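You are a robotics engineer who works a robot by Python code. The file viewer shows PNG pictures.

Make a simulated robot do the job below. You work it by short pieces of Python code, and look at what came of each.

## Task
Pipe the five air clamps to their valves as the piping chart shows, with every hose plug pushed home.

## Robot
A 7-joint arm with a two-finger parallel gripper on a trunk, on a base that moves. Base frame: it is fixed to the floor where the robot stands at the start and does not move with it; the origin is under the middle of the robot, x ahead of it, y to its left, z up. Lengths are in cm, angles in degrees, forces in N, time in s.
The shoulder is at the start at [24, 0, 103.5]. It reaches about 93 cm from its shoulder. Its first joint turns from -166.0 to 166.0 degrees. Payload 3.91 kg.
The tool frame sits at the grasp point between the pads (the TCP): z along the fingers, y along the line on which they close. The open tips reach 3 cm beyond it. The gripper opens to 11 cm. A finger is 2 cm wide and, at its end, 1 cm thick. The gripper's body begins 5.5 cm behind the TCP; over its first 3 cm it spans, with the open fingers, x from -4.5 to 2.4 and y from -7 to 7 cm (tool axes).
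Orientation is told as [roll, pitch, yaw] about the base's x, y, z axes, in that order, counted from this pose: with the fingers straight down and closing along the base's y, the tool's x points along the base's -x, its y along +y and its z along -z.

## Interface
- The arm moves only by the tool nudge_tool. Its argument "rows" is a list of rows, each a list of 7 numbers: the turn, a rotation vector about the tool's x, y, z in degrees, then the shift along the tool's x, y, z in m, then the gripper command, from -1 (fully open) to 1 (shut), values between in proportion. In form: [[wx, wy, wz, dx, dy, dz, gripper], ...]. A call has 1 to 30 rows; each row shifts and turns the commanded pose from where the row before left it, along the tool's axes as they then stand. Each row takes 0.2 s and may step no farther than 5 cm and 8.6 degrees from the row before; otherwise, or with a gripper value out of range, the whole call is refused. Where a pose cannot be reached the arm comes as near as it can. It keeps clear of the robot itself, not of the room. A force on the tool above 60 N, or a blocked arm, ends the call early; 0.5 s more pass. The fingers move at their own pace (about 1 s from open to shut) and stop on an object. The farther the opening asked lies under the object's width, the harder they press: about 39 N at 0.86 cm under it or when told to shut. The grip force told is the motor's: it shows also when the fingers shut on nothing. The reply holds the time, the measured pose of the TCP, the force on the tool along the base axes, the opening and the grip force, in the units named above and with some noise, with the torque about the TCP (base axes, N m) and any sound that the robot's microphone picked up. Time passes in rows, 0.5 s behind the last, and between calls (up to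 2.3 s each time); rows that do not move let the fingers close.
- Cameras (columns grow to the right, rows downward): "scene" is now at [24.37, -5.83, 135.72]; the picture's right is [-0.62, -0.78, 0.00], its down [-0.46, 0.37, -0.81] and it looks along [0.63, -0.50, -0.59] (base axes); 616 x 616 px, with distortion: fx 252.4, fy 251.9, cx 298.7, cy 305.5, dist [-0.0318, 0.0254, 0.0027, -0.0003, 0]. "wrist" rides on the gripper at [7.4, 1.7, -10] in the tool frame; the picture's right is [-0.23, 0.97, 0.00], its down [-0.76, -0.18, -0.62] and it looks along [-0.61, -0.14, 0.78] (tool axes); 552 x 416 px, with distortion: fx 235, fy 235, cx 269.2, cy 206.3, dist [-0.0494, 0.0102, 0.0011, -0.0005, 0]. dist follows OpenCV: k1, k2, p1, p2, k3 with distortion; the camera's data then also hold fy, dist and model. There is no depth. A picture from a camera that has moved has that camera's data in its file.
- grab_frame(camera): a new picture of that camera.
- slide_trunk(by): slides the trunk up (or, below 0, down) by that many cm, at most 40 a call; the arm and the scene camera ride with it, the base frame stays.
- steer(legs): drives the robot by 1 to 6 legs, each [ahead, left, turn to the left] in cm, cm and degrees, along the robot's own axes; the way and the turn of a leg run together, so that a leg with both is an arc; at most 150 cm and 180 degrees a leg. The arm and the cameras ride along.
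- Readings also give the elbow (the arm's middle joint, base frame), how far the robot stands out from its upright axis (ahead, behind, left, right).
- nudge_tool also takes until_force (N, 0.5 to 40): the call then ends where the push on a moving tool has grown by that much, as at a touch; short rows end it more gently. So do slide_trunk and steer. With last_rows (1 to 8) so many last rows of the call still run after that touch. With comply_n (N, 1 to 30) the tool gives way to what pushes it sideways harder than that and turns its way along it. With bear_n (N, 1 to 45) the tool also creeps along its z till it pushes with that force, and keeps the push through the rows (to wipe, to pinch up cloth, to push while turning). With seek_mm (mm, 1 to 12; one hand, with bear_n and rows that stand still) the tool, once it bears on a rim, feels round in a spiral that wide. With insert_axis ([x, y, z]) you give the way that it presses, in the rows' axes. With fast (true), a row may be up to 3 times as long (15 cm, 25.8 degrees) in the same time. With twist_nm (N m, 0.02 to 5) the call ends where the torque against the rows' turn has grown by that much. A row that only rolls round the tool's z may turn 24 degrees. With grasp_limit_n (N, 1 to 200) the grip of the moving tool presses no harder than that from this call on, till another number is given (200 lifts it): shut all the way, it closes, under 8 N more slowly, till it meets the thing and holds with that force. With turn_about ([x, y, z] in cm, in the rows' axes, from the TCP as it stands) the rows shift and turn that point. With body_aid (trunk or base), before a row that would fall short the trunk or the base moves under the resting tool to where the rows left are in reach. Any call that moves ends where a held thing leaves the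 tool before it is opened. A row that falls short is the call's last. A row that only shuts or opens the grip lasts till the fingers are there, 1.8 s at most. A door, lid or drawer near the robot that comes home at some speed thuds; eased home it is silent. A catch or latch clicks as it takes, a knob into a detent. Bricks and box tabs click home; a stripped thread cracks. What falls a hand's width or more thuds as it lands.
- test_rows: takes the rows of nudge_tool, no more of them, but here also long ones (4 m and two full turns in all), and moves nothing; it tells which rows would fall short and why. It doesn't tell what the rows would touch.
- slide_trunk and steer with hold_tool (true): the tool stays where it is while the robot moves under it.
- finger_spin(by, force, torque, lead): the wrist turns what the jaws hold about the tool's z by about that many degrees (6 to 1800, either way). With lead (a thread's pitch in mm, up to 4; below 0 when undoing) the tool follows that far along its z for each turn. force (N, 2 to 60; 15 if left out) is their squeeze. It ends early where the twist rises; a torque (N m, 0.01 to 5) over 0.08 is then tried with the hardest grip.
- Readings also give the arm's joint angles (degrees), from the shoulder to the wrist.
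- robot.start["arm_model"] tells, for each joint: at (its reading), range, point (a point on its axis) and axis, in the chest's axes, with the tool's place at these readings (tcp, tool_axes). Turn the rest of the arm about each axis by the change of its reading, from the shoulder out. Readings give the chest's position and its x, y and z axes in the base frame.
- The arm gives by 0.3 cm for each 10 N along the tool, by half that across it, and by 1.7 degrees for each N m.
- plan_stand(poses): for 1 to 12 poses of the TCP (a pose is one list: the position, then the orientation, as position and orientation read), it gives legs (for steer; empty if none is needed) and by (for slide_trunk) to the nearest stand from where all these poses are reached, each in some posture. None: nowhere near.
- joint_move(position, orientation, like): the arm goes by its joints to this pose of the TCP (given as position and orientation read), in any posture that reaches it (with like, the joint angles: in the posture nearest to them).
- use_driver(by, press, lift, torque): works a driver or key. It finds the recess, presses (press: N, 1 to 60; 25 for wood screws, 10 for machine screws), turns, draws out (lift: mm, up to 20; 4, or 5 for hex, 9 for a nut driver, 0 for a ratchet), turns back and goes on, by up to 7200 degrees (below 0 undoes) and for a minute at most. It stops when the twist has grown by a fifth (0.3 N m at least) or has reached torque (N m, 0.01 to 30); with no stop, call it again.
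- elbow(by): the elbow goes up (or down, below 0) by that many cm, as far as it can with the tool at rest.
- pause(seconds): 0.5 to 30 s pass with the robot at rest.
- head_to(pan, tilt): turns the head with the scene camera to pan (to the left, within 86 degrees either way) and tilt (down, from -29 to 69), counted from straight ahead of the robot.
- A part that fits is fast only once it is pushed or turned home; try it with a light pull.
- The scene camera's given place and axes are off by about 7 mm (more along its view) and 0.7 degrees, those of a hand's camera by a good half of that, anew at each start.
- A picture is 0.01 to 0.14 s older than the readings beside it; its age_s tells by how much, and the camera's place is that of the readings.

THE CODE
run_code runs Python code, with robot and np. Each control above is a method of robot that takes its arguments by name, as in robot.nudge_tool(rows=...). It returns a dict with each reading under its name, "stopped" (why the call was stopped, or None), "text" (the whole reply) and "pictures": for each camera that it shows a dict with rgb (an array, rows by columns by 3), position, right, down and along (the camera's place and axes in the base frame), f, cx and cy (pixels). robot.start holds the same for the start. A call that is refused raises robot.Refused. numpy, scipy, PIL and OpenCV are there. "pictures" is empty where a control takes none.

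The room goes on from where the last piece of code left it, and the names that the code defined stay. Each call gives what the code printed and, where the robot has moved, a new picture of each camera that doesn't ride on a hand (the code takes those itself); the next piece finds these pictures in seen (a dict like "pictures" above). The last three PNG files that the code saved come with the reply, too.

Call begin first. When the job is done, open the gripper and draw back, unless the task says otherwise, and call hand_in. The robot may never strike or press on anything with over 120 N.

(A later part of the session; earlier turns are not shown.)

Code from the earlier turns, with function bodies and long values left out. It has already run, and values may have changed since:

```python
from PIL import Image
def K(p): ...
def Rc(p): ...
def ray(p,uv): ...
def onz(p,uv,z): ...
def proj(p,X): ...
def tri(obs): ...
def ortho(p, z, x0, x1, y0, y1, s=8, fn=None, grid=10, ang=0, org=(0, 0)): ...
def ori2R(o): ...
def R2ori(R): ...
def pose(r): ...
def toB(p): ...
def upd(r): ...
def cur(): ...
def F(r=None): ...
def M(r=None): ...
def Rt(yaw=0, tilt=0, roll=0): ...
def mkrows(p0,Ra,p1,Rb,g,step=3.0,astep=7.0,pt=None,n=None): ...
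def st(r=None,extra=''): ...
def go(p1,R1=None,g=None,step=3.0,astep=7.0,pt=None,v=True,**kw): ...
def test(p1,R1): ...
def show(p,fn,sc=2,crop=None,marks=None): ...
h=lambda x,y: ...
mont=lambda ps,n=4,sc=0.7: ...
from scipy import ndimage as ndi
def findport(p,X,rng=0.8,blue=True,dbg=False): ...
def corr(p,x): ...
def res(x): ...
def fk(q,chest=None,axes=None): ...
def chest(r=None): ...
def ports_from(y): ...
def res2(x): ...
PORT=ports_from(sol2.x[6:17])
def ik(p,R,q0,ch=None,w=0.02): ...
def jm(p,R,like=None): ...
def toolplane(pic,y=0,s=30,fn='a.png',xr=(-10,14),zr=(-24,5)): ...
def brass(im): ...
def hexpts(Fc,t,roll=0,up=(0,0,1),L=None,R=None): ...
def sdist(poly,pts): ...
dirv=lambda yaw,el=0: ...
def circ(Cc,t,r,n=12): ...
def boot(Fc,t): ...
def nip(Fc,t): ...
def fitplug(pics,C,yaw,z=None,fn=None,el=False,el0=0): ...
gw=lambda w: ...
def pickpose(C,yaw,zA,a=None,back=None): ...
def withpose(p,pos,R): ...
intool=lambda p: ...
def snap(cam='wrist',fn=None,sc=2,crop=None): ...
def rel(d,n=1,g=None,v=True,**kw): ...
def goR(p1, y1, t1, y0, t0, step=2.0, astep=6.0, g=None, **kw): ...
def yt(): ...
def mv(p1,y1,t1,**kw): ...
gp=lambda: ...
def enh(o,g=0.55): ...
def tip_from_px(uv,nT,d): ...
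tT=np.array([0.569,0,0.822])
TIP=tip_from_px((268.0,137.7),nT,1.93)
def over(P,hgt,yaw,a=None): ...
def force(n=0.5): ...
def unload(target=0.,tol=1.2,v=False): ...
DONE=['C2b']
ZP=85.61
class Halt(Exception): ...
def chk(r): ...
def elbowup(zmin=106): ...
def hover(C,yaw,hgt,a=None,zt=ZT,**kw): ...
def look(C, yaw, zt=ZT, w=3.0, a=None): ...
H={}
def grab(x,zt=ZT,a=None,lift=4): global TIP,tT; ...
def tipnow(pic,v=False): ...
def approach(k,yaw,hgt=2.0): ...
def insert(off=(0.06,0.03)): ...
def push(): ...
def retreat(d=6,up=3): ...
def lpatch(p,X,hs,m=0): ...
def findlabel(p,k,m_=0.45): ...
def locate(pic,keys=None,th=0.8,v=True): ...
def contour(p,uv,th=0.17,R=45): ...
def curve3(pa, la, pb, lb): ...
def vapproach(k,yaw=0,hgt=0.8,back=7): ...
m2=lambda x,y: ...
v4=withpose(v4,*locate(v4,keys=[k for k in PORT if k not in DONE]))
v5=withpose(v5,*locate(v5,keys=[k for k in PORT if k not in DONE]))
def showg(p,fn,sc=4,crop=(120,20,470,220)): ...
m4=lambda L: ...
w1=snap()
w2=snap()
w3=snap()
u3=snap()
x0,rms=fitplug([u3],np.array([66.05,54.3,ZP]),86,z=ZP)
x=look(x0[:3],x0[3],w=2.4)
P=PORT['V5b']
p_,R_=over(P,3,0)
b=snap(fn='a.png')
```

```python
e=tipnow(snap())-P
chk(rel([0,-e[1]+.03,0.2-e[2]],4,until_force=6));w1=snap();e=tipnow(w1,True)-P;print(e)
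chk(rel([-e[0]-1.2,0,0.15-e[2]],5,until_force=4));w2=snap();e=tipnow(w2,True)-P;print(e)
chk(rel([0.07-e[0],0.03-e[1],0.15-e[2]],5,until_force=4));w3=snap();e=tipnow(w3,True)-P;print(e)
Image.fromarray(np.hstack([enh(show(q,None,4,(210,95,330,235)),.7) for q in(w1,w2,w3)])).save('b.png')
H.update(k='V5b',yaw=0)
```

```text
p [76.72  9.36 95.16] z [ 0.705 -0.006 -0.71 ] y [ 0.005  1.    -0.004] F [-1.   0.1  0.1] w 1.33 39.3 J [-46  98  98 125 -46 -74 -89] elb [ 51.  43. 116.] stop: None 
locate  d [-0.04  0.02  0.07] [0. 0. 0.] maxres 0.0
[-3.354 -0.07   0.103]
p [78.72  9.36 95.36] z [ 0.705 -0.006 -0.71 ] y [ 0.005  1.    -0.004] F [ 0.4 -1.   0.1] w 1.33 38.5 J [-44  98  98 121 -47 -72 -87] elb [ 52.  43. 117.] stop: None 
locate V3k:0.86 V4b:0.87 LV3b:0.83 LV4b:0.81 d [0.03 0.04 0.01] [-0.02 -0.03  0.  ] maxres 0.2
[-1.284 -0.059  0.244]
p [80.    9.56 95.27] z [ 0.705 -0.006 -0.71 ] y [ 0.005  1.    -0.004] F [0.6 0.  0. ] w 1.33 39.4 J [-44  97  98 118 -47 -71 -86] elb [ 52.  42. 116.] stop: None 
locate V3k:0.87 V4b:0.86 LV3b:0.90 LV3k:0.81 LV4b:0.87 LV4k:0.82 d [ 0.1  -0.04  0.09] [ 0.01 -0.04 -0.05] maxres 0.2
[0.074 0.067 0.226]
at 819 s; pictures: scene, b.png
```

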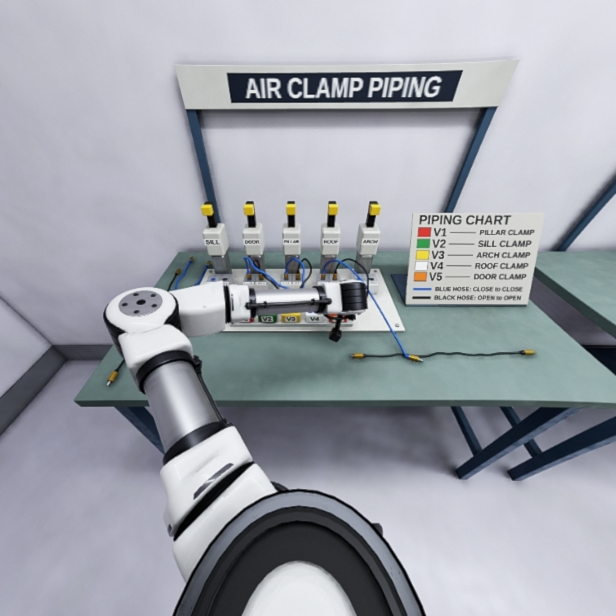

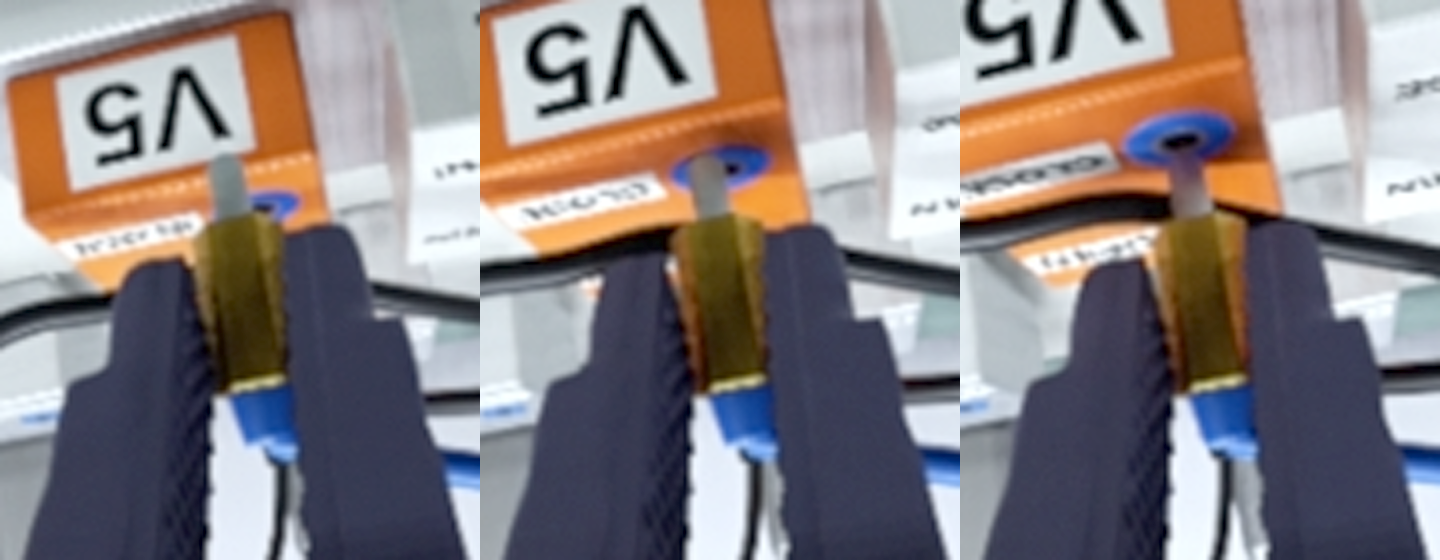

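```python
chk(rel([-3.5,0,0],5,until_force=5,v=False));chk(rel([0,0,3.8],4,until_force=5,v=False));w1=snap()
chk(rel([5.2,0,0],5,until_force=5,v=False));w2=snap()
chk(rel([0,0,-3.7],6,until_force=4));w3=snap()
chk(rel([-6.5,0,0],9,until_force=5));w4=snap()
chk(rel([4.8,0,0],7,until_force=4));w5=snap();print(tipnow(w5,True)-P)
chk(rel([0,0,2],2,until_force=4));w6=snap()
Image.fromarray(mont([enh(show(q,None,3,(190,70,350,235)),.7) for q in(w1,w2,w3,w4,w5,w6)],3,1)).save('b.png')
```

```text
p [81.88  9.55 95.44] z [ 0.705 -0.006 -0.71 ] y [ 0.005  1.    -0.004] F [-0.4  1.  -0.5] w 1.33 38.6 J [-43  97  97 115 -48 -70 -83] elb [ 53.  42. 116.] stop: None 
p [75.41  9.57 95.34] z [ 0.705 -0.006 -0.71 ] y [ 0.005  1.    -0.004] F [-0.8 -0.5 -1.4] w 1.33 38.9 J [-47  98  98 127 -46 -75 -90] elb [ 51.  44. 116.] stop: None 
p [80.18  9.74 95.46] z [ 0.705 -0.005 -0.71 ] y [ 0.004  1.    -0.004] F [ 0.7  0.6 -0.2] w 1.33 38.6 J [-44  98  98 118 -48 -70 -85] elb [ 52.  43. 116.] stop: None 
locate V3k:0.87 V4b:0.88 V5b:0.88 LV3b:0.91 LV3k:0.81 LV4b:0.87 LV4k:0.82 LV5b:0.85 d [ 0.08 -0.04  0.03] [ 0.01 -0.03 -0.02] maxres 0.2
[0.233 0.246 0.359]
p [80.23  9.61 97.52] z [ 0.705 -0.006 -0.71 ] y [ 0.005  1.    -0.004] F [-0.1  1.  -0.5] w 1.33 39.0 J [-44  99  95 118 -50 -71 -84] elb [ 52.  42. 117.] stop: None
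at 834 s; pictures: scene, b.png
```

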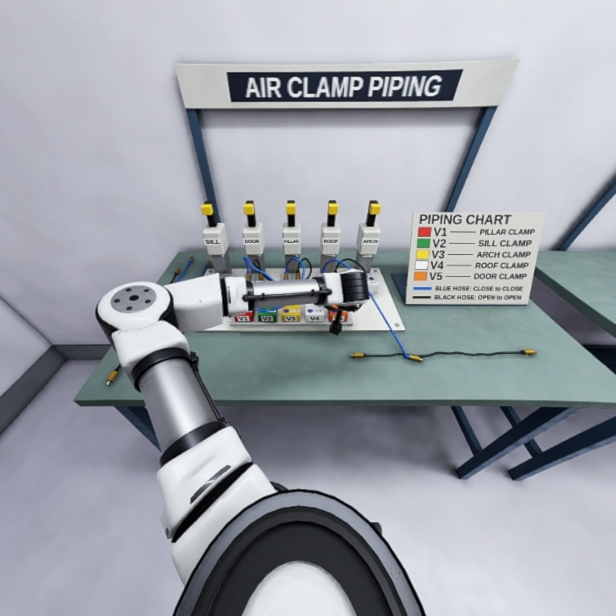

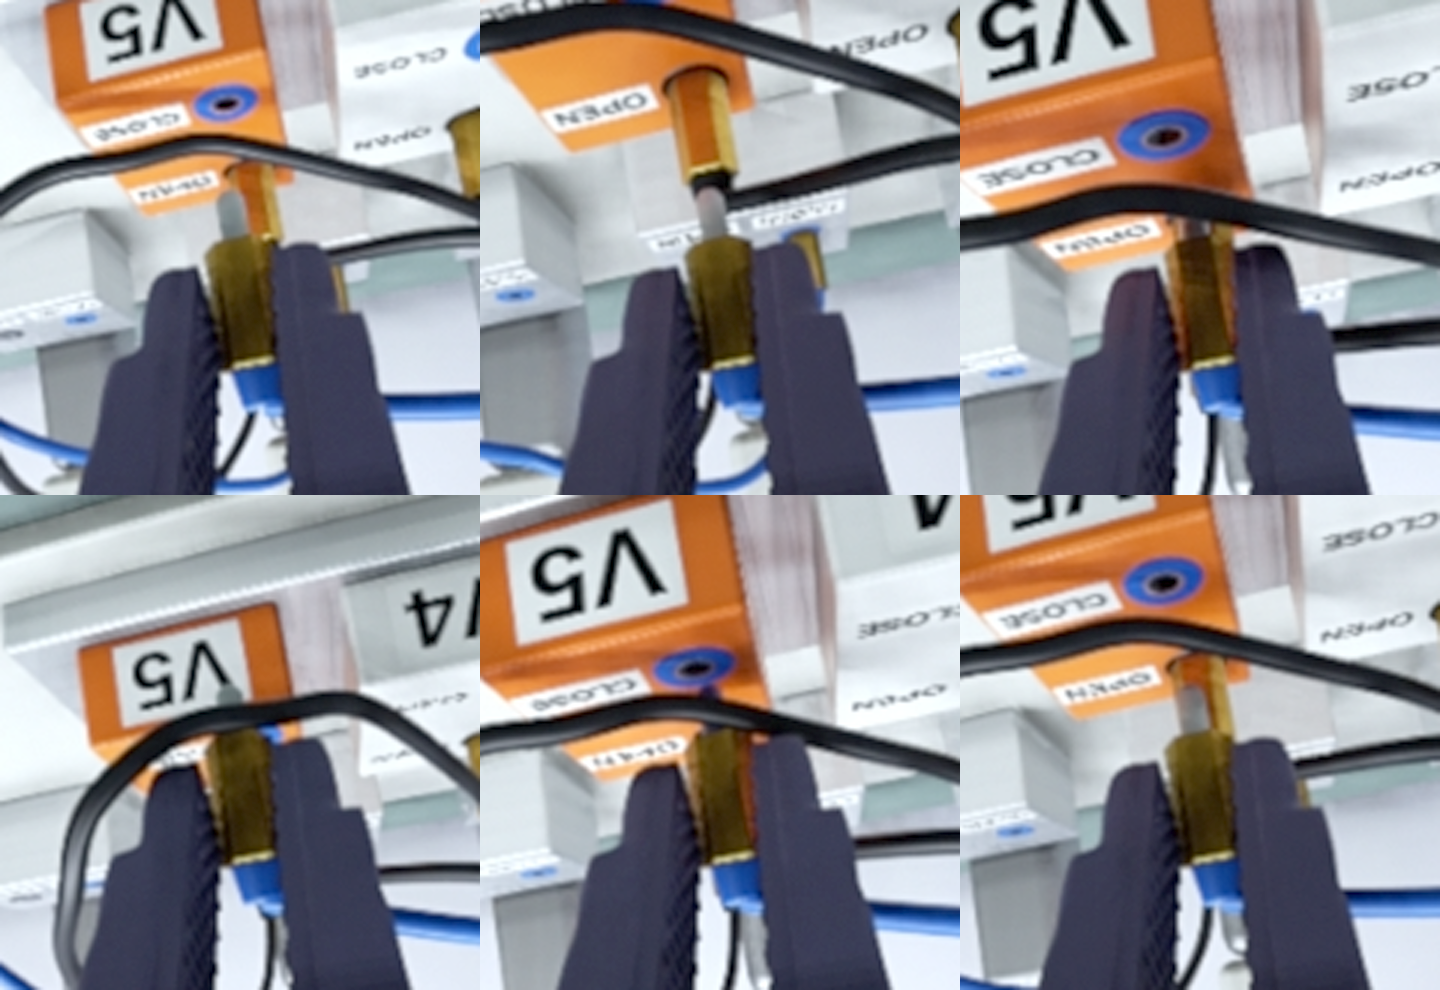

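```python
def hosept(pic,v_,z0,u0,rng=2.0,dark=True):
    # pixel on the dark hose nearest to the prediction, searched along the column
    uv=proj(pic,[u0,v_,z0]);c=int(round(uv[0]));r0=int(uv[1])-14
    col=ndi.gaussian_filter1d(pic['rgb'][r0:r0+29,c].astype('f4').max(1),1.5);w=np.clip(np.percentile(col,45)-col,0,None)
    return np.array([c,r0+(w*np.arange(29)).sum()/w.sum()])
L=[withpose(q,*locate(q,keys=[k for k in PORT if k not in DONE],v=False)) for q in(w1,w2,w3,w6)]
uvs=[(190+218/3,70+146/3),(190+(640-480)/3,70+17/3),(190+(1160-960)/3,70+200/3),(190+(1160-960)/3,70+(633-495)/3)]
A=[];B=[]
for q,uv in zip(L,uvs):
    d=ray(q,np.array(uv)-.33);o=q['position'];n=np.array([d[2],-d[0]]);n/=np.linalg.norm(n);A.append(n);B.append(n@o[[0,2]])
s=np.linalg.lstsq(np.array(A),np.array(B),rcond=None)[0];print(s,s-P[[0,2]],np.array(A)@s-B)
```

```text
[81.287 92.384] [-0.95  1.64] [-0.004  0.     0.001  0.003]
at 834 s; pictures: none, as the robot has not moved
```

```python
def settip(X,R,**kw): return go(np.array(X)-R@TIP,R,pt=TIP,**kw)
def tipread(): return cur()[0]+cur()[1]@TIP
tl=np.degrees(np.arctan2(tT[0],tT[2]))
chk(settip(tipread()+[0.3,0,0],Rt(0,tl-14),step=.7,astep=3,until_force=5))
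e=tipnow(snap(),True)-P;print(e)
chk(rel([0.35-e[0],.03-e[1],0.6-e[2]],4,until_force=4));w1=snap();e=tipnow(w1,True)-P;print(e)
chk(rel([0.1-e[0],.03-e[1],0.2-e[2]],2,until_force=4));w2=snap();e=tipnow(w2,True)-P;print(e)
r=rel([0.1-e[0],.03-e[1],-0.3-e[2]],5,until_force=3);w3=snap();e=tipnow(w3,True)-P;print(e)
Image.fromarray(np.hstack([enh(show(q,None,4,(210,95,330,235)),.7) for q in(w1,w2,w3)])).save('b.png')
```

```text
p [81.61  9.58 97.91] z [ 0.517 -0.004 -0.856] y [ 0.004  1.    -0.003] F [-0.5 -0.3 -0.5] w 1.33 39.0 J [-41 100  92 108 -69 -73 -71] elb [ 53.  41. 118.] stop: None err [-0.03 -0.   -0.01] 0.29
locate V3b:0.89 V3k:0.88 V4b:0.94 V5b:0.83 C5k:0.84 LV2k:0.89 LV3b:0.96 LV3k:0.92 LV4b:0.93 LV5k:0.91 d [0.02 0.02 0.03] [-0.03 -0.1  -0.  ] maxres 0.2
[0.499 0.147 2.418]
p [81.36  9.45 96.01] z [ 0.52  -0.003 -0.854] y [ 0.002  1.    -0.003] F [-0.1 -0.6 -0.5] w 1.33 39.0 J [-41  99  94 108 -67 -72 -73] elb [ 53.  41. 117.] stop: None 
locate V3b:0.86 V3k:0.87 V4b:0.94 V5b:0.93 C5k:0.82 LV3b:0.96 LV3k:0.91 LV4b:0.92 d [0.12 0.05 0.06] [ 0.01 -0.05 -0.06] maxres 0.2
[0.366 0.052 0.545]
p [81.07  9.46 95.65] z [ 0.518 -0.004 -0.855] y [ 0.004  1.    -0.003] F [-0.3  0.1 -0.5] w 1.33 38.7 J [-41  99  95 109 -67 -72 -73] elb [ 53.  41. 117.] stop: None 
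locate V3b:0.88 V3k:0.86 V4b:0.94 C5k:0.84 LV3b:0.97 LV3k:0.90 LV4b:0.91 d [0.11 0.01 0.04] [-0.03 -0.07  0.  ] maxres 0.1
[0.053 0.03  0.164]
p [81.15  9.28 95.15] z [ 0.52  -0.004 -0.854] y [ 0.004  1.    -0.003] F [ 1.4 -0.7 -0.6] w 1.33 38.6 J [-41  98  95 109 -66 -72 -74] elb [ 53.  41. 117.] stop: None 
locate V3b:0.86 V3k:0.88 V4b:0.95 LV3b:0.95 LV3k:0.89 LV4b:0.89 d [0.07 0.2  0.11] [-0.   -0.05 -0.  ] maxres 0.2
[ 0.099  0.032 -0.266]
at 838 s; pictures: scene, b.png
```

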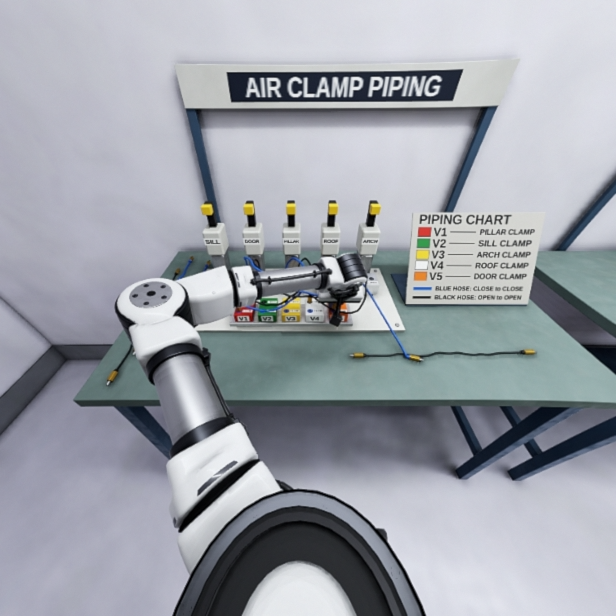

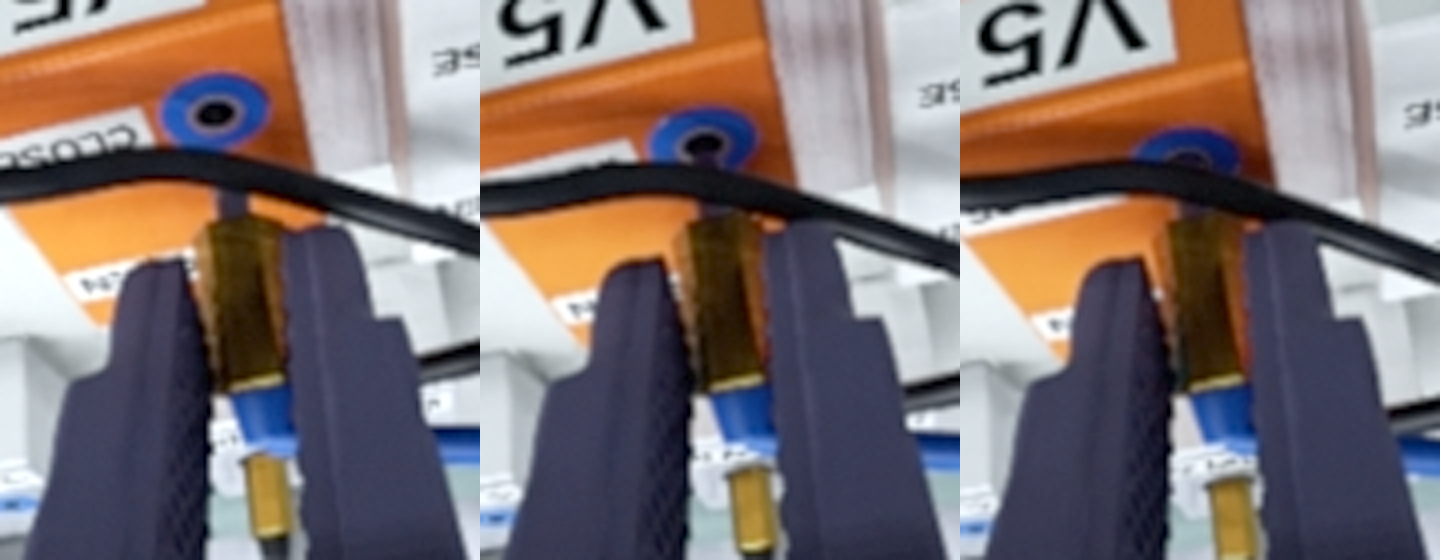

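```python
chk(rel([0,0,1.3],3,until_force=4,v=False))
chk(settip(tipread()+[0.3,0.1,0],Rt(-25,tl-16),step=.7,astep=4,until_force=5))
a=dirv(-25);o=0.1*a+0.03*dirv(65)
w1=snap();e=tipnow(w1,True)-P;print(e)
chk(rel(o+.3*a+[0,0,0.25]-e,4,until_force=4));w1=snap();e=tipnow(w1,True)-P;print(e)
chk(rel(o+[0,0,0.15]-e,2,until_force=4));w2=snap();e=tipnow(w2,True)-P;print(e)
r=rel(o+[0,0,-0.33]-e,5,until_force=3);w3=snap();e=tipnow(w3,True)-P;print(e)
Image.fromarray(np.hstack([enh(show(q,None,4,(210,95,330,235)),.7) for q in(w1,w2,w3)])).save('b.png')
```

```text
p [81.8   9.91 96.57] z [ 0.441 -0.202 -0.875] y [ 0.416  0.909 -0.   ] F [ 0.1  0.3 -0.7] w 1.33 39.0 J [-46  97  92 105 -78 -63 -40] elb [ 51.  43. 116.] stop: None err [ 0.01 -0.1   0.06] 0.40
locate V4b:0.95 V5b:0.94 LV3k:0.90 LC3k:0.85 LV4b:0.92 d [-0.  0.  0.] [ 0.02  0.04 -0.15] maxres 0.2
[0.427 0.097 1.006]
p [81.68  9.61 95.89] z [ 0.44  -0.203 -0.875] y [ 0.417  0.909 -0.002] F [-0.1 -0.6 -0.5] w 1.33 39.0 J [-45  96  92 106 -77 -63 -40] elb [ 51.  43. 116.] stop: None 
locate V4b:0.94 V5b:0.92 LV3k:0.89 LV4b:0.89 LV4k:0.82 d [ 0.02  0.13 -0.  ] [ 0.03 -0.03 -0.04] maxres 0.2
[ 0.338 -0.081  0.32 ]
p [81.56  9.71 95.61] z [ 0.44  -0.203 -0.875] y [ 0.417  0.909 -0.002] F [-0.4 -0.3 -0.6] w 1.33 38.7 J [-45  96  93 106 -76 -63 -41] elb [ 52.  43. 116.] stop: None 
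locate V4b:0.95 V5b:0.83 LV3k:0.88 LV4b:0.86 LV4k:0.88 d [-0.01  0.03  0.04] [ 0.04 -0.02 -0.02] maxres 0.2
[ 0.186 -0.082  0.086]
p [81.37  9.82 95.31] z [ 0.44  -0.203 -0.875] y [ 0.417  0.909 -0.002] F [ 0.3 -0.5  0.2] w 1.34 39.0 J [-46  96  93 106 -76 -63 -41] elb [ 52.  44. 116.] stop: None 
locate V4b:0.94 LV3k:0.89 LV4b:0.86 d [ 0.05  0.03 -0.02] [ 0.02 -0.01 -0.02] maxres 0.2
[ 0.055  0.024 -0.279]
at 845 s; pictures: scene, b.png
```

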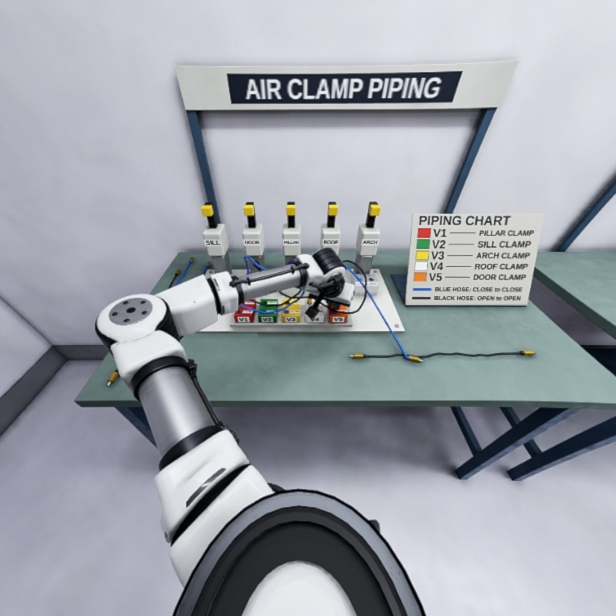

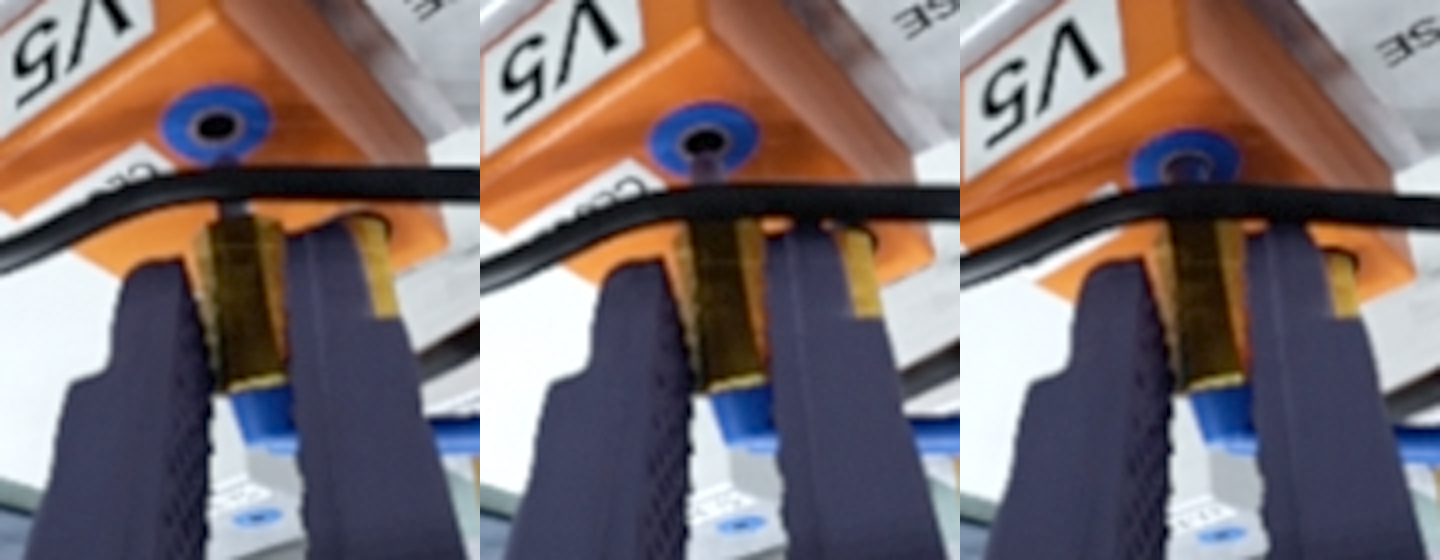

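```python
r=settip(tipread(),Rt(-25,tl),step=.3,astep=2,until_force=5);w1=snap();e=tipnow(w1,True)-P;print(e)
r=rel([0,0,-.9],9,until_force=4);w2=snap();e=tipnow(w2,True)-P;print(e)
Image.fromarray(np.hstack([enh(show(q,None,6,(210,95,330,235)),.6) for q in(w1,w2)])).save('b.png')
H.update(k='V5b',yaw=-25,b=[w1,w2])
```

```text
p [80.21 10.24 94.8 ] z [ 0.64  -0.294 -0.71 ] y [0.424 0.906 0.007] F [ 0.2  0.1 -0.7] w 1.33 38.9 J [-53  91  95 118 -55 -53 -52] elb [ 48.  47. 112.] stop: None err [ 0.01 -0.13 -0.07] 0.47
locate V4b:0.93 LV3k:0.87 LV4b:0.85 LV4k:0.86 d [0.06 0.06 0.08] [ 0.02 -0.06  0.01] maxres 0.2
[ 0.075 -0.037 -0.253]
p [80.12 10.36 94.55] z [ 0.64  -0.294 -0.71 ] y [0.424 0.906 0.007] F [-0.1 -0.3  0.1] w 1.33 39.3 J [-54  91  95 118 -54 -53 -52] elb [ 48.  47. 112.] stop: stopped in row 6: the force on the tool changed by as much as was asked; the commanded pose now lies on the row's line, as far along as the tool got 
locate V4b:0.91 LV3k:0.87 LV4b:0.82 LV4k:0.87 d [ 0.14 -0.03  0.05] [-0.01 -0.03 -0.01] maxres 0.2
[ 0.066 -0.008 -0.534]
at 848 s; pictures: scene, b.png
```

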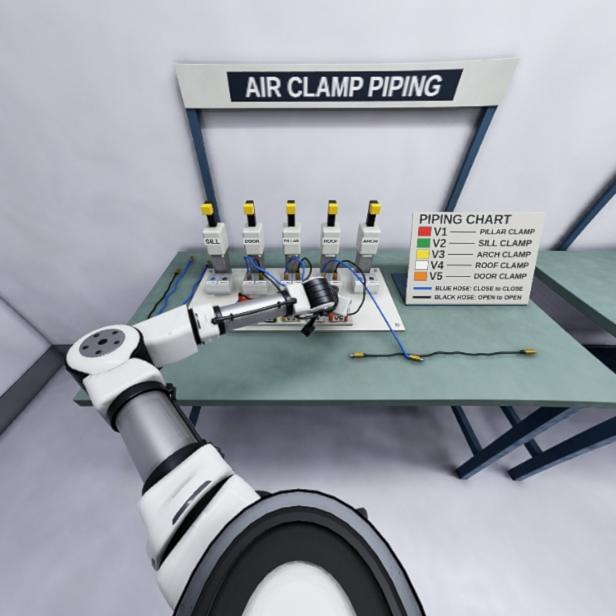

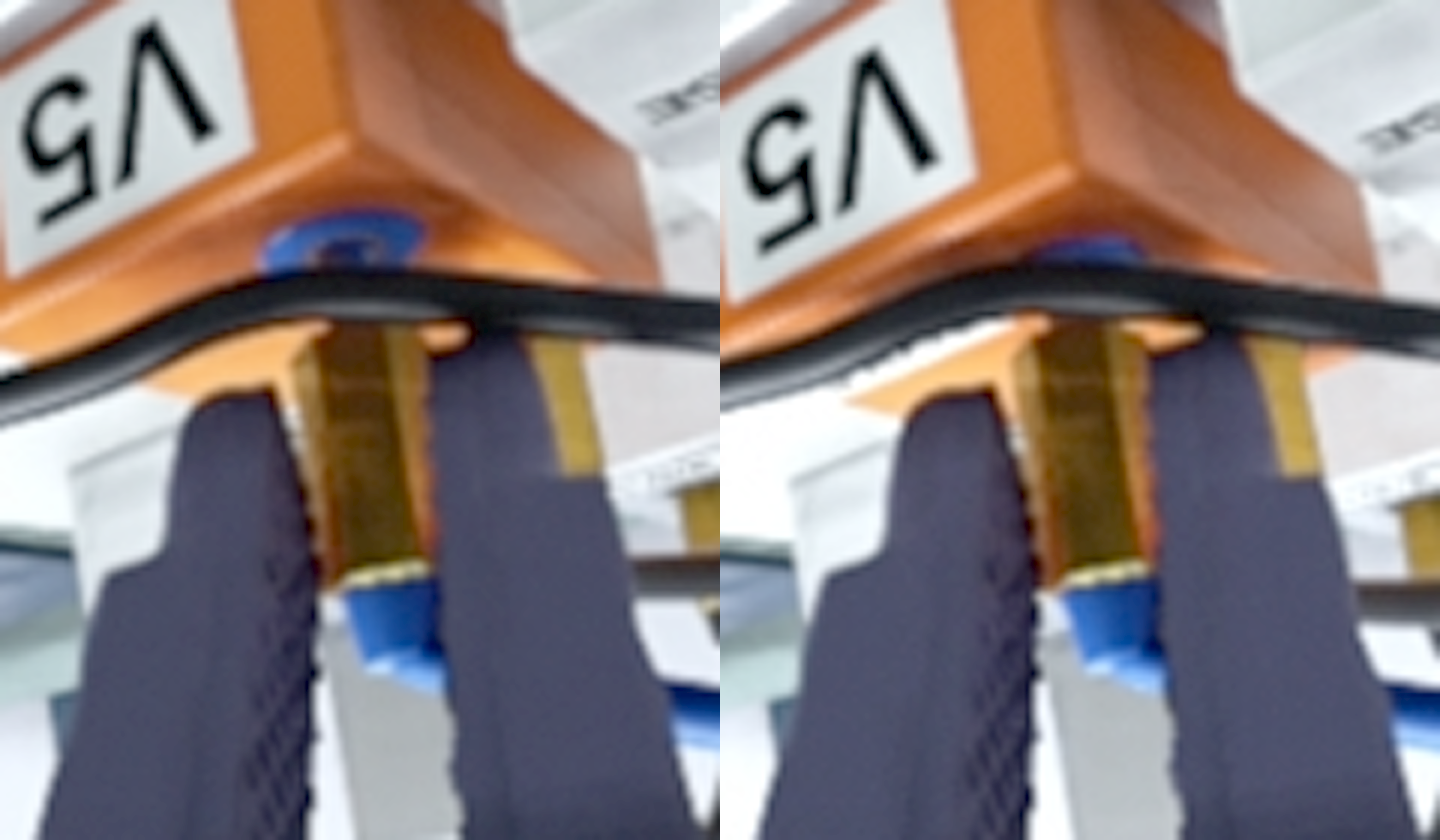

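```python
try: push()
finally: Image.fromarray(np.hstack([enh(show(b,None,5,(210,95,330,235)),.6) for b in H['b'][1:]])).save('b.png')
```

```text
push [-0.5  0.3  5.6] -0.74
  push [ 0.8  1.  12. ] -1.35
HEARD snap
  push [ 0.2  0.8 13.4] -1.21
  push [ 0.4  0.  18. ] -1.36
pushed [ 0.076 -0.022 -1.286]
pull [-1.     1.025 -4.7  ] [ 0.112 -0.009 -1.315]
at 860 s; pictures: scene, b.png
```

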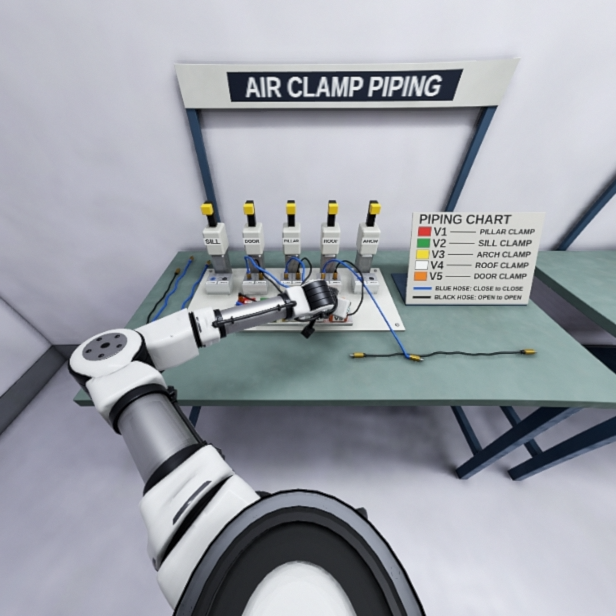

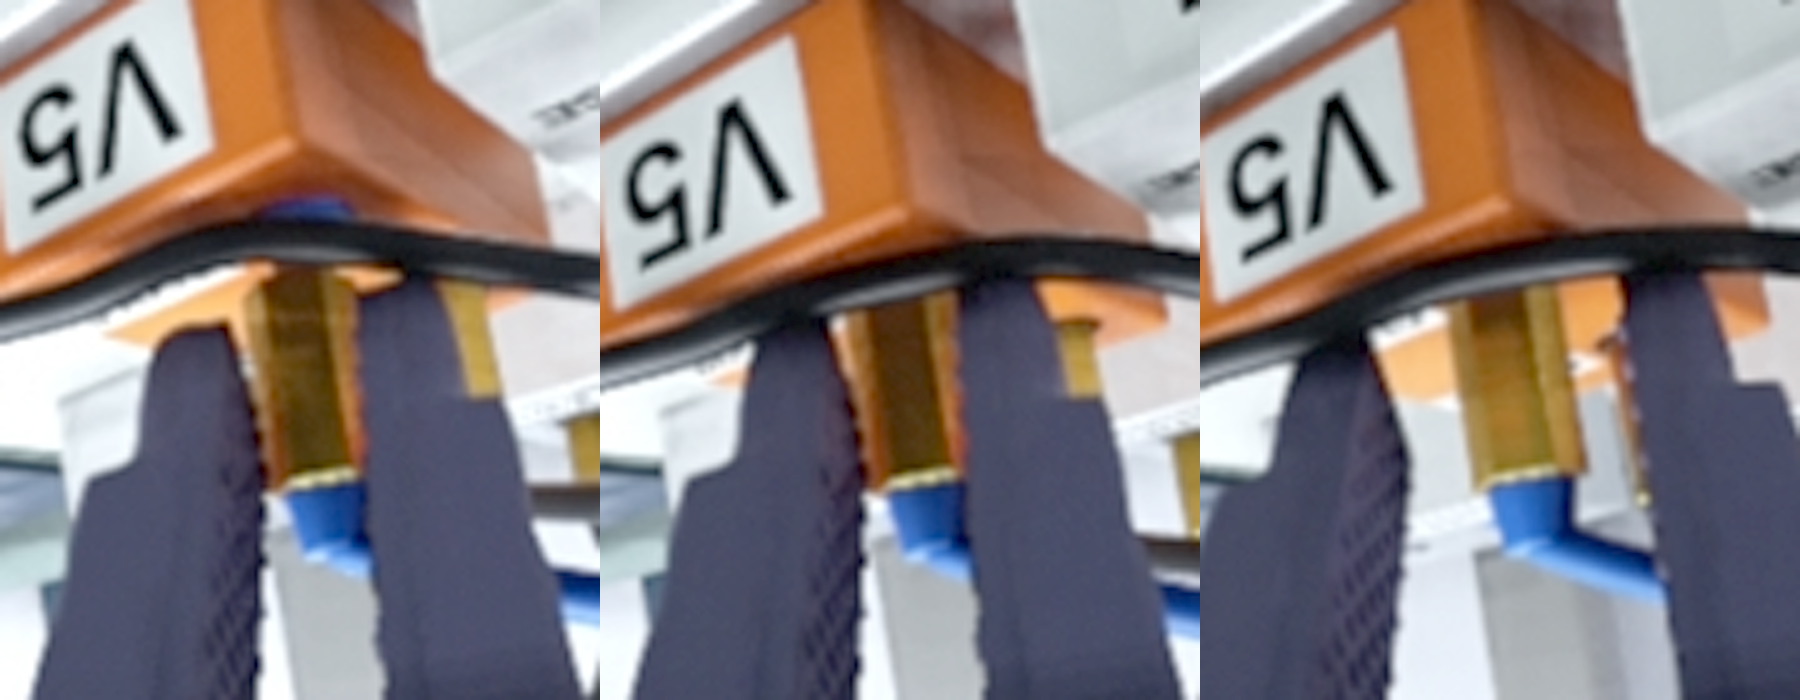

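```python
def retreat2(d=4,up=8):
    z=cur()[1][:,2];a=dirv(H['yaw'])
    chk(rel(-z*d+[0,0,.5],5,until_force=4,v=False));chk(rel(-3*a+[0,0,up],7,until_force=4));return snap(fn='a.png')
retreat2()
chk(mv([74,16,114],0,10,until_force=6))
v3=snap(fn='b.png')
chk(mv([66,44,110],0,0))
sc=snap('scene','c.png',4,(130,220,450,400))
```

```text
p [ 74.9   12.74 105.04] z [ 0.639 -0.298 -0.71 ] y [0.425 0.905 0.002] F [-0.2 -0.1  0. ] w 2.85 0.1 J [-62 100  82 126 -71 -58 -49] elb [ 43.  50. 119.] stop: None 
p [ 73.3   16.02 116.79] z [ 0.17   0.    -0.985] y [ 0.  1. -0.] F [-0.9  0.1  0.6] w 2.85 0.0 J [ -49  112   70   99 -107  -99  -55] elb [ 48.  43. 126.] stop: None err [ 0.09  0.02 -0.01]
p [ 65.67  44.1  112.97] z [ 0.01  -0.002 -1.   ] y [ 0.002  1.    -0.002] F [-0.7 -0.2 -0.1] w 2.85 0.1 J [ -82  106   72   98 -109 -104  -21] elb [ 32.  54. 123.] stop: None err [-0.03  0.1   0.07]
at 875 s; pictures: scene, a.png, b.png, c.png
```

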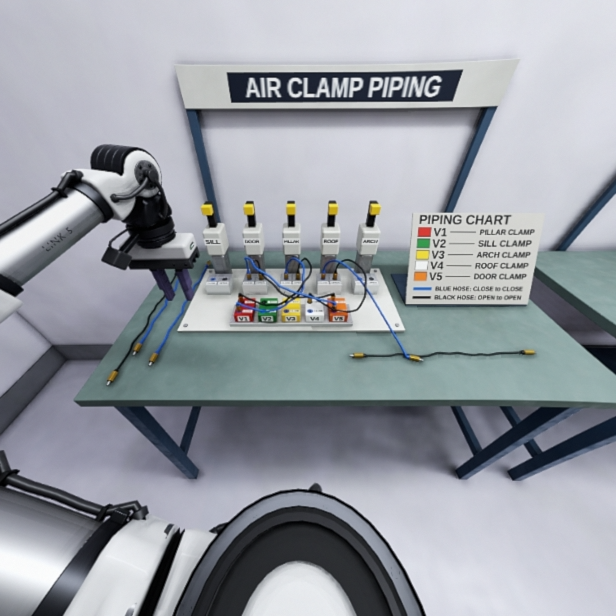

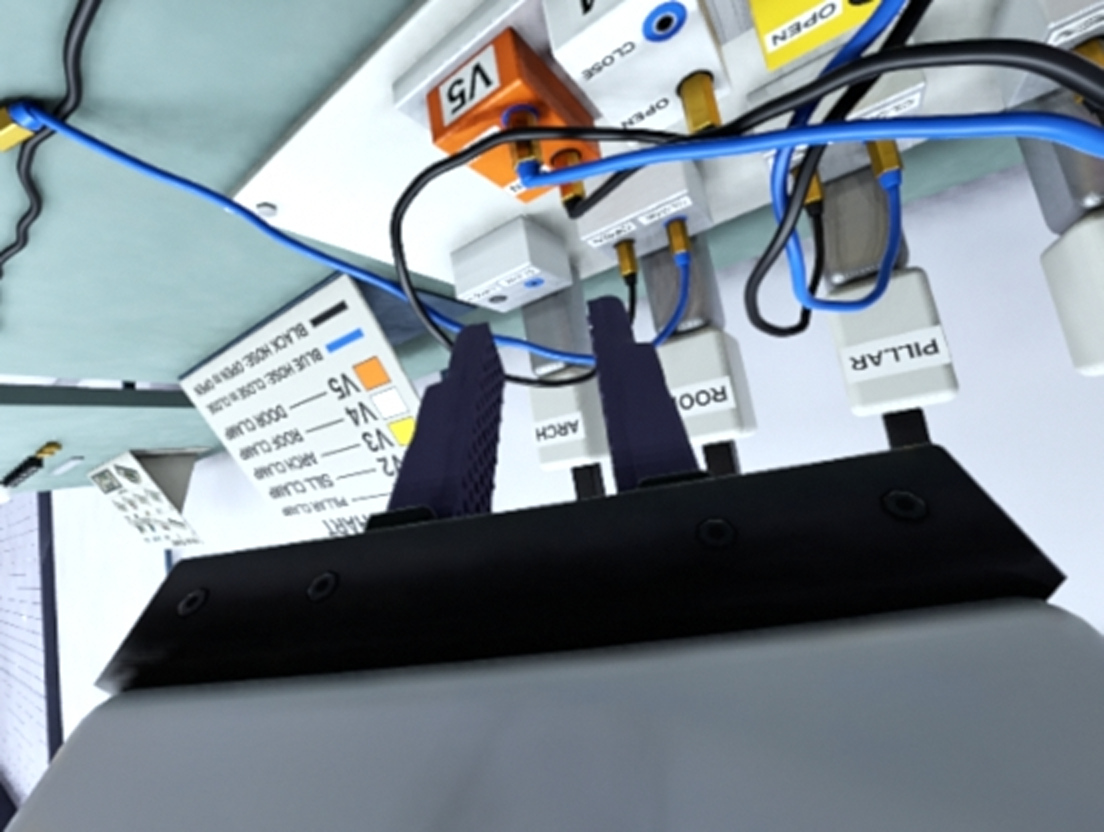

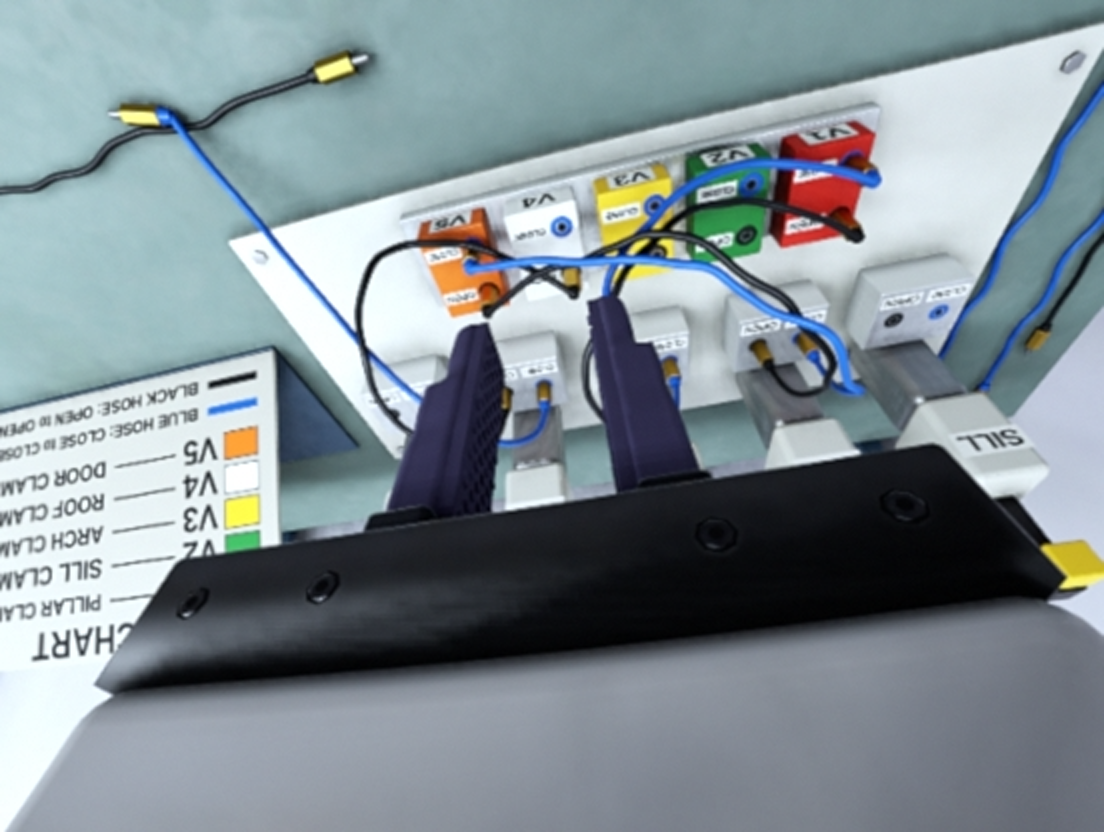

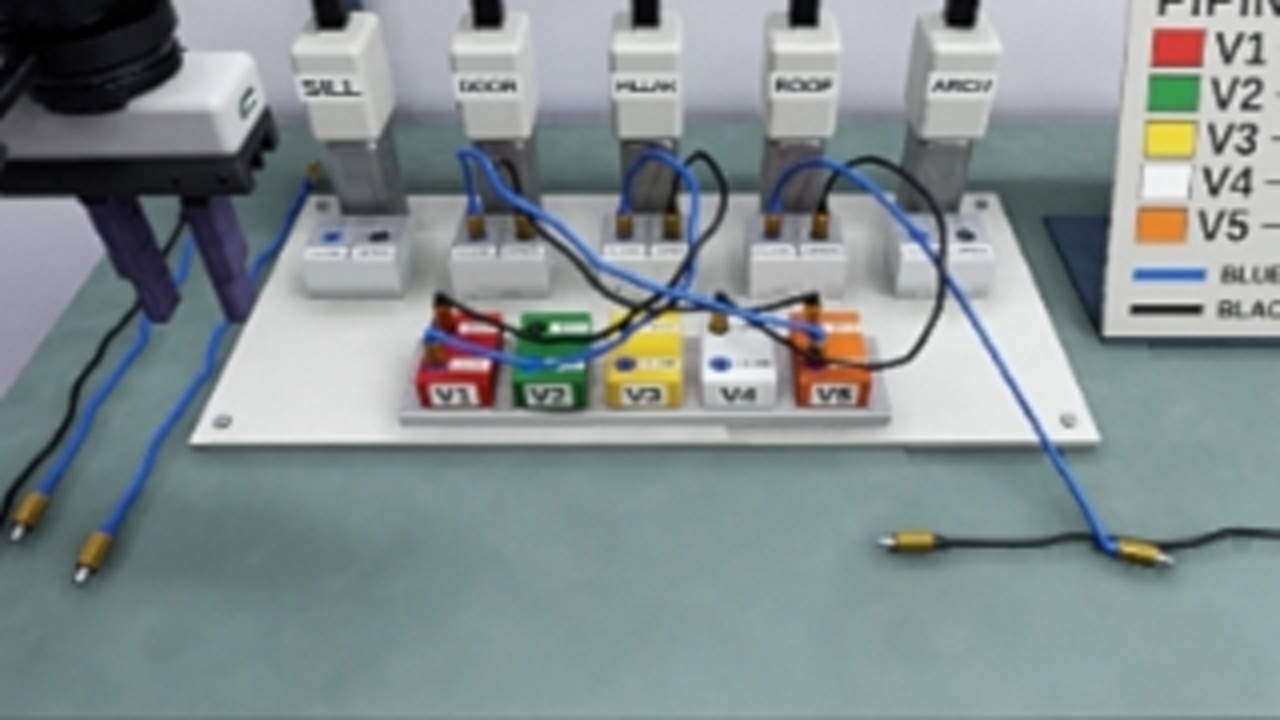

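```python
chk(mv([66,0,108],20,0,g=gw(5)))
chk(mv([70,-8,96],20,-10));q1=snap(fn='a.png')
chk(mv([66,-4,96],-30,10));q2=snap(fn='b.png')
```

```text
p [ 65.78  -0.07 110.68] z [-0.009  0.008 -1.   ] y [-0.342  0.94   0.01 ] F [ 1.5 -0.1 -0.8] w 5.06 0.0 J [ -30  112   78  103 -114  -96  -96] elb [ 54.  34. 126.] stop: None err [ 0.06  0.04 -0.22]
p [70.19 -8.1  98.97] z [-0.163 -0.061 -0.985] y [-0.341  0.94  -0.002] F [-0.4 -0.3  0.5] w 5.06 0.0 J [ -16  100   90   88 -110  -90  -92] elb [ 59.  27. 118.] stop: None err [-0.   -0.17  0.06]
p [65.22 -3.62 98.8 ] z [ 0.152 -0.088 -0.985] y [0.503 0.864 0.   ] F [ 0.4 -0.  -0.3] w 5.06 0.1 J [-28 102  87 115 -93 -82 -57] elb [ 57.  34. 119.] stop: None err [-0.09 -0.02 -0.  ]
at 884 s; pictures: scene, a.png, b.png
```

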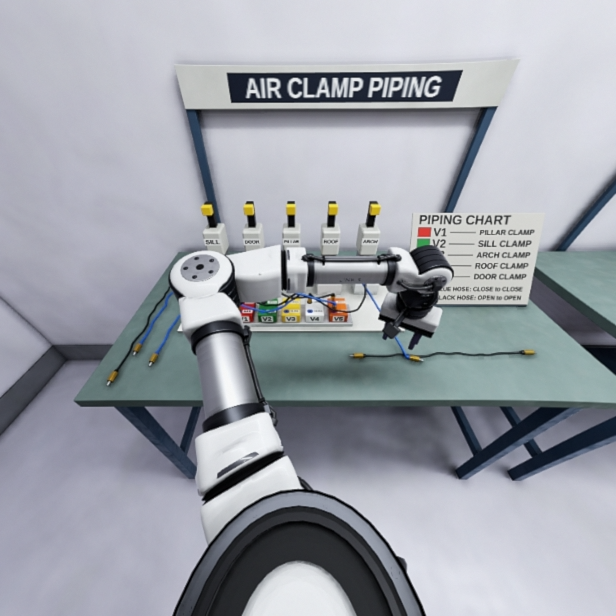

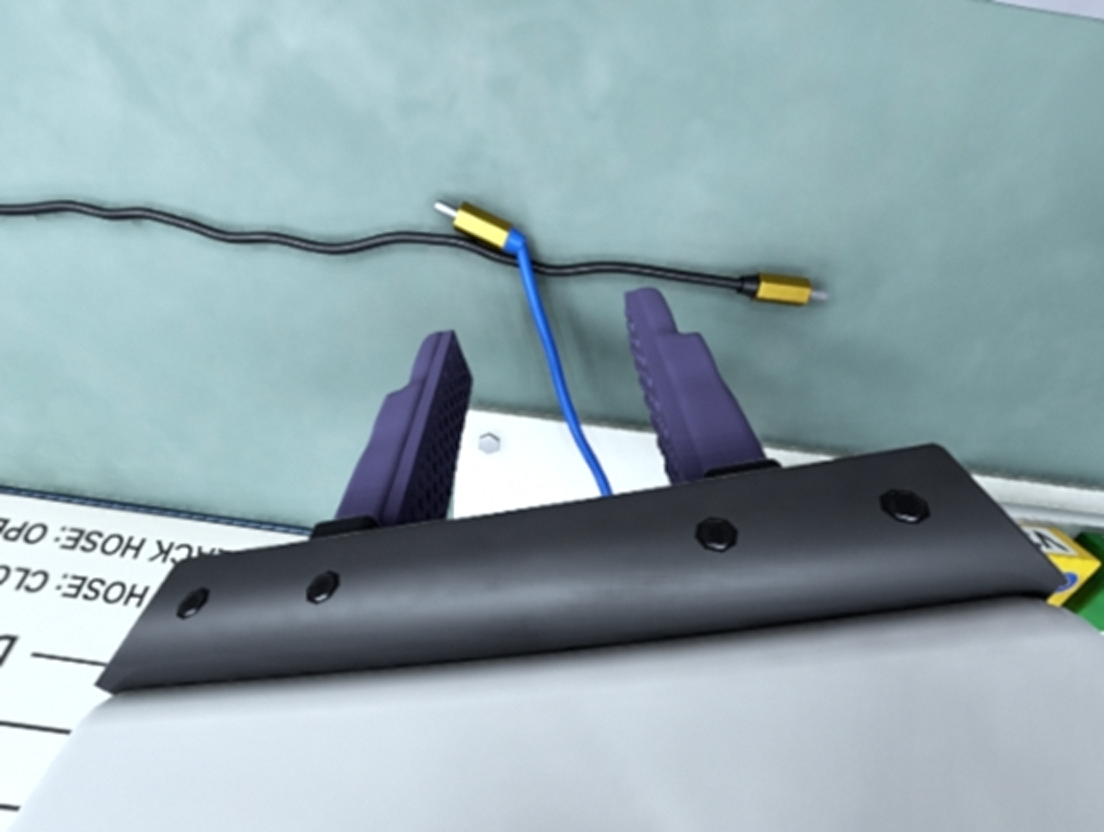

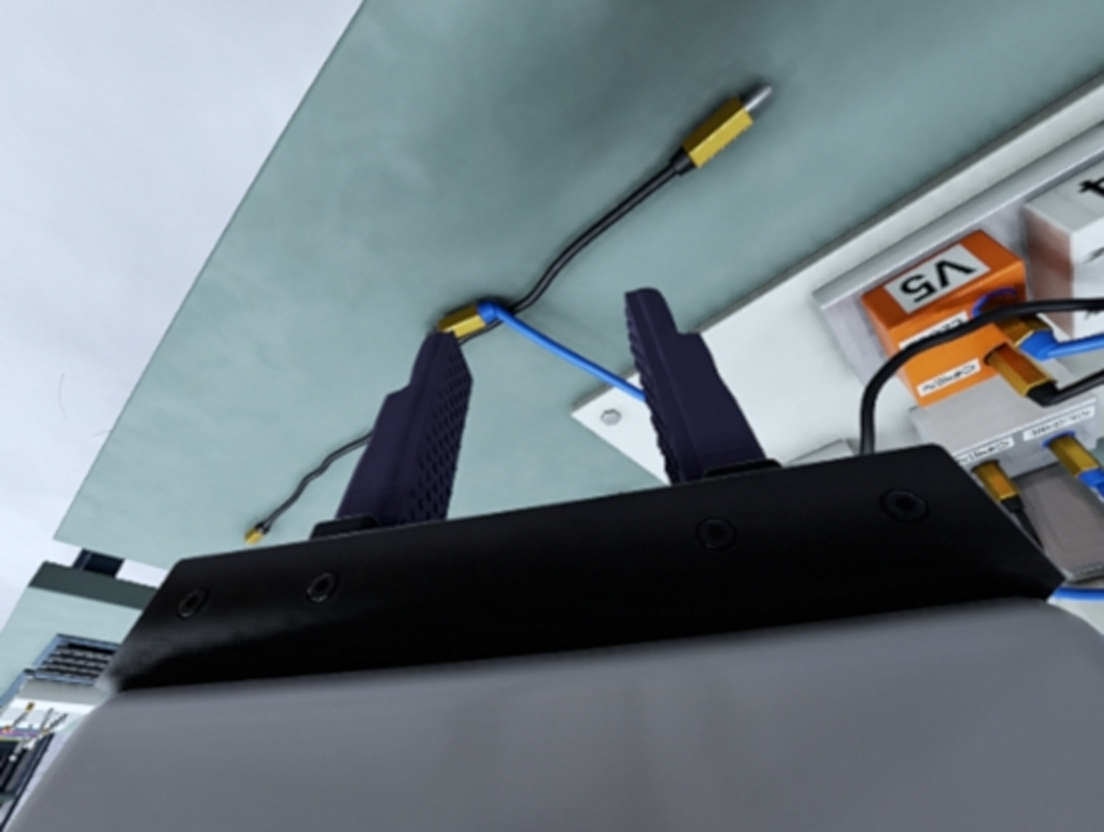

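```python
curve3(q1,[(528,280),(540,325),(555,375)],q2,[(492,310),(540,340),(590,368),(640,393)])
chk(mv([71.8,-8.3,94],20,0,g=gw(2.6)))
chk(mv([71.8,-8.3,86.6],20,0,step=.8,until_force=3));w1=snap()
chk(mv([69,3,86.8],10,0,step=1.2,until_force=4));w2=snap()
chk(mv([67,14,86.6],0,0,step=1.2,until_force=4));w3=snap()
chk(mv([66.5,14,97],0,0,g=gw(4),until_force=4))
chk(mv([64,10,100],20,-15));u3=snap(fn='a.png')
Image.fromarray(mont([w['rgb'] for w in(w1,w2,w3)],3,.9)).save('b.png')
ortho(u3,ZP,56,80,-14,22,30,'c.png',grid=2);
```

```text
(528, 280) [70.4 -9.3 86.6] 0.0
(540, 325) [72.3 -8.4 87.6] 0.2
(555, 375) [74.4 -7.3 88.6] 0.1
p [71.52 -8.31 96.92] z [ 0.002 -0.001 -1.   ] y [-0.352  0.936 -0.002] F [-0.1  0.5  0.7] w 2.64 0.0 J [ -14  100   92   90 -100  -88  -96] elb [ 59.  26. 119.] stop: None err [-0.    0.09  0.02]
p [71.67 -8.46 89.63] z [ 0.001 -0.002 -1.   ] y [-0.34   0.94  -0.002] F [-0.1 -0.6  0. ] w 2.64 0.2 J [-14  95  98  91 -95 -82 -96] elb [ 59.  25. 115.] stop: None err [ 0.15 -0.06  0.13]
p [68.54  3.02 89.68] z [-0.003 -0.004 -1.   ] y [-0.175  0.984 -0.003] F [ 0.3  0.3 -0.5] w 2.64 0.1 J [-32  97  98 108 -94 -80 -85] elb [ 56.  37. 116.] stop: None err [-0.16  0.07 -0.02]
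p [66.87 14.07 89.57] z [ 0.004  0.005 -1.   ] y [0.005 1.    0.005] F [0.  0.  0.1] w 2.64 0.4 J [-50  98  98 118 -94 -80 -67] elb [ 50.  45. 116.] stop: None err [0.17 0.07 0.07]
p [66.32 14.05 99.9 ] z [ 0.     0.002 -1.   ] y [0.003 1.    0.002] F [0.4 0.7 0.2] w 4.03 0.1 J [ -52  105   86  117 -105  -87  -65] elb [ 48.  45. 121.] stop: None err [0.12 0.05 0.  ]
p [ 64.51   9.99 102.8 ] z [-0.246 -0.09  -0.965] y [-0.342  0.94   0.   ] F [-0.3 -0.6 -0.7] w 4.03 0.0 J [ -46  106   85  109 -122  -91  -84] elb [ 50.  43. 122.] stop: None err [ 0.07 -0.17 -0.08]
at 906 s; pictures: scene, a.png, b.png, c.png
```

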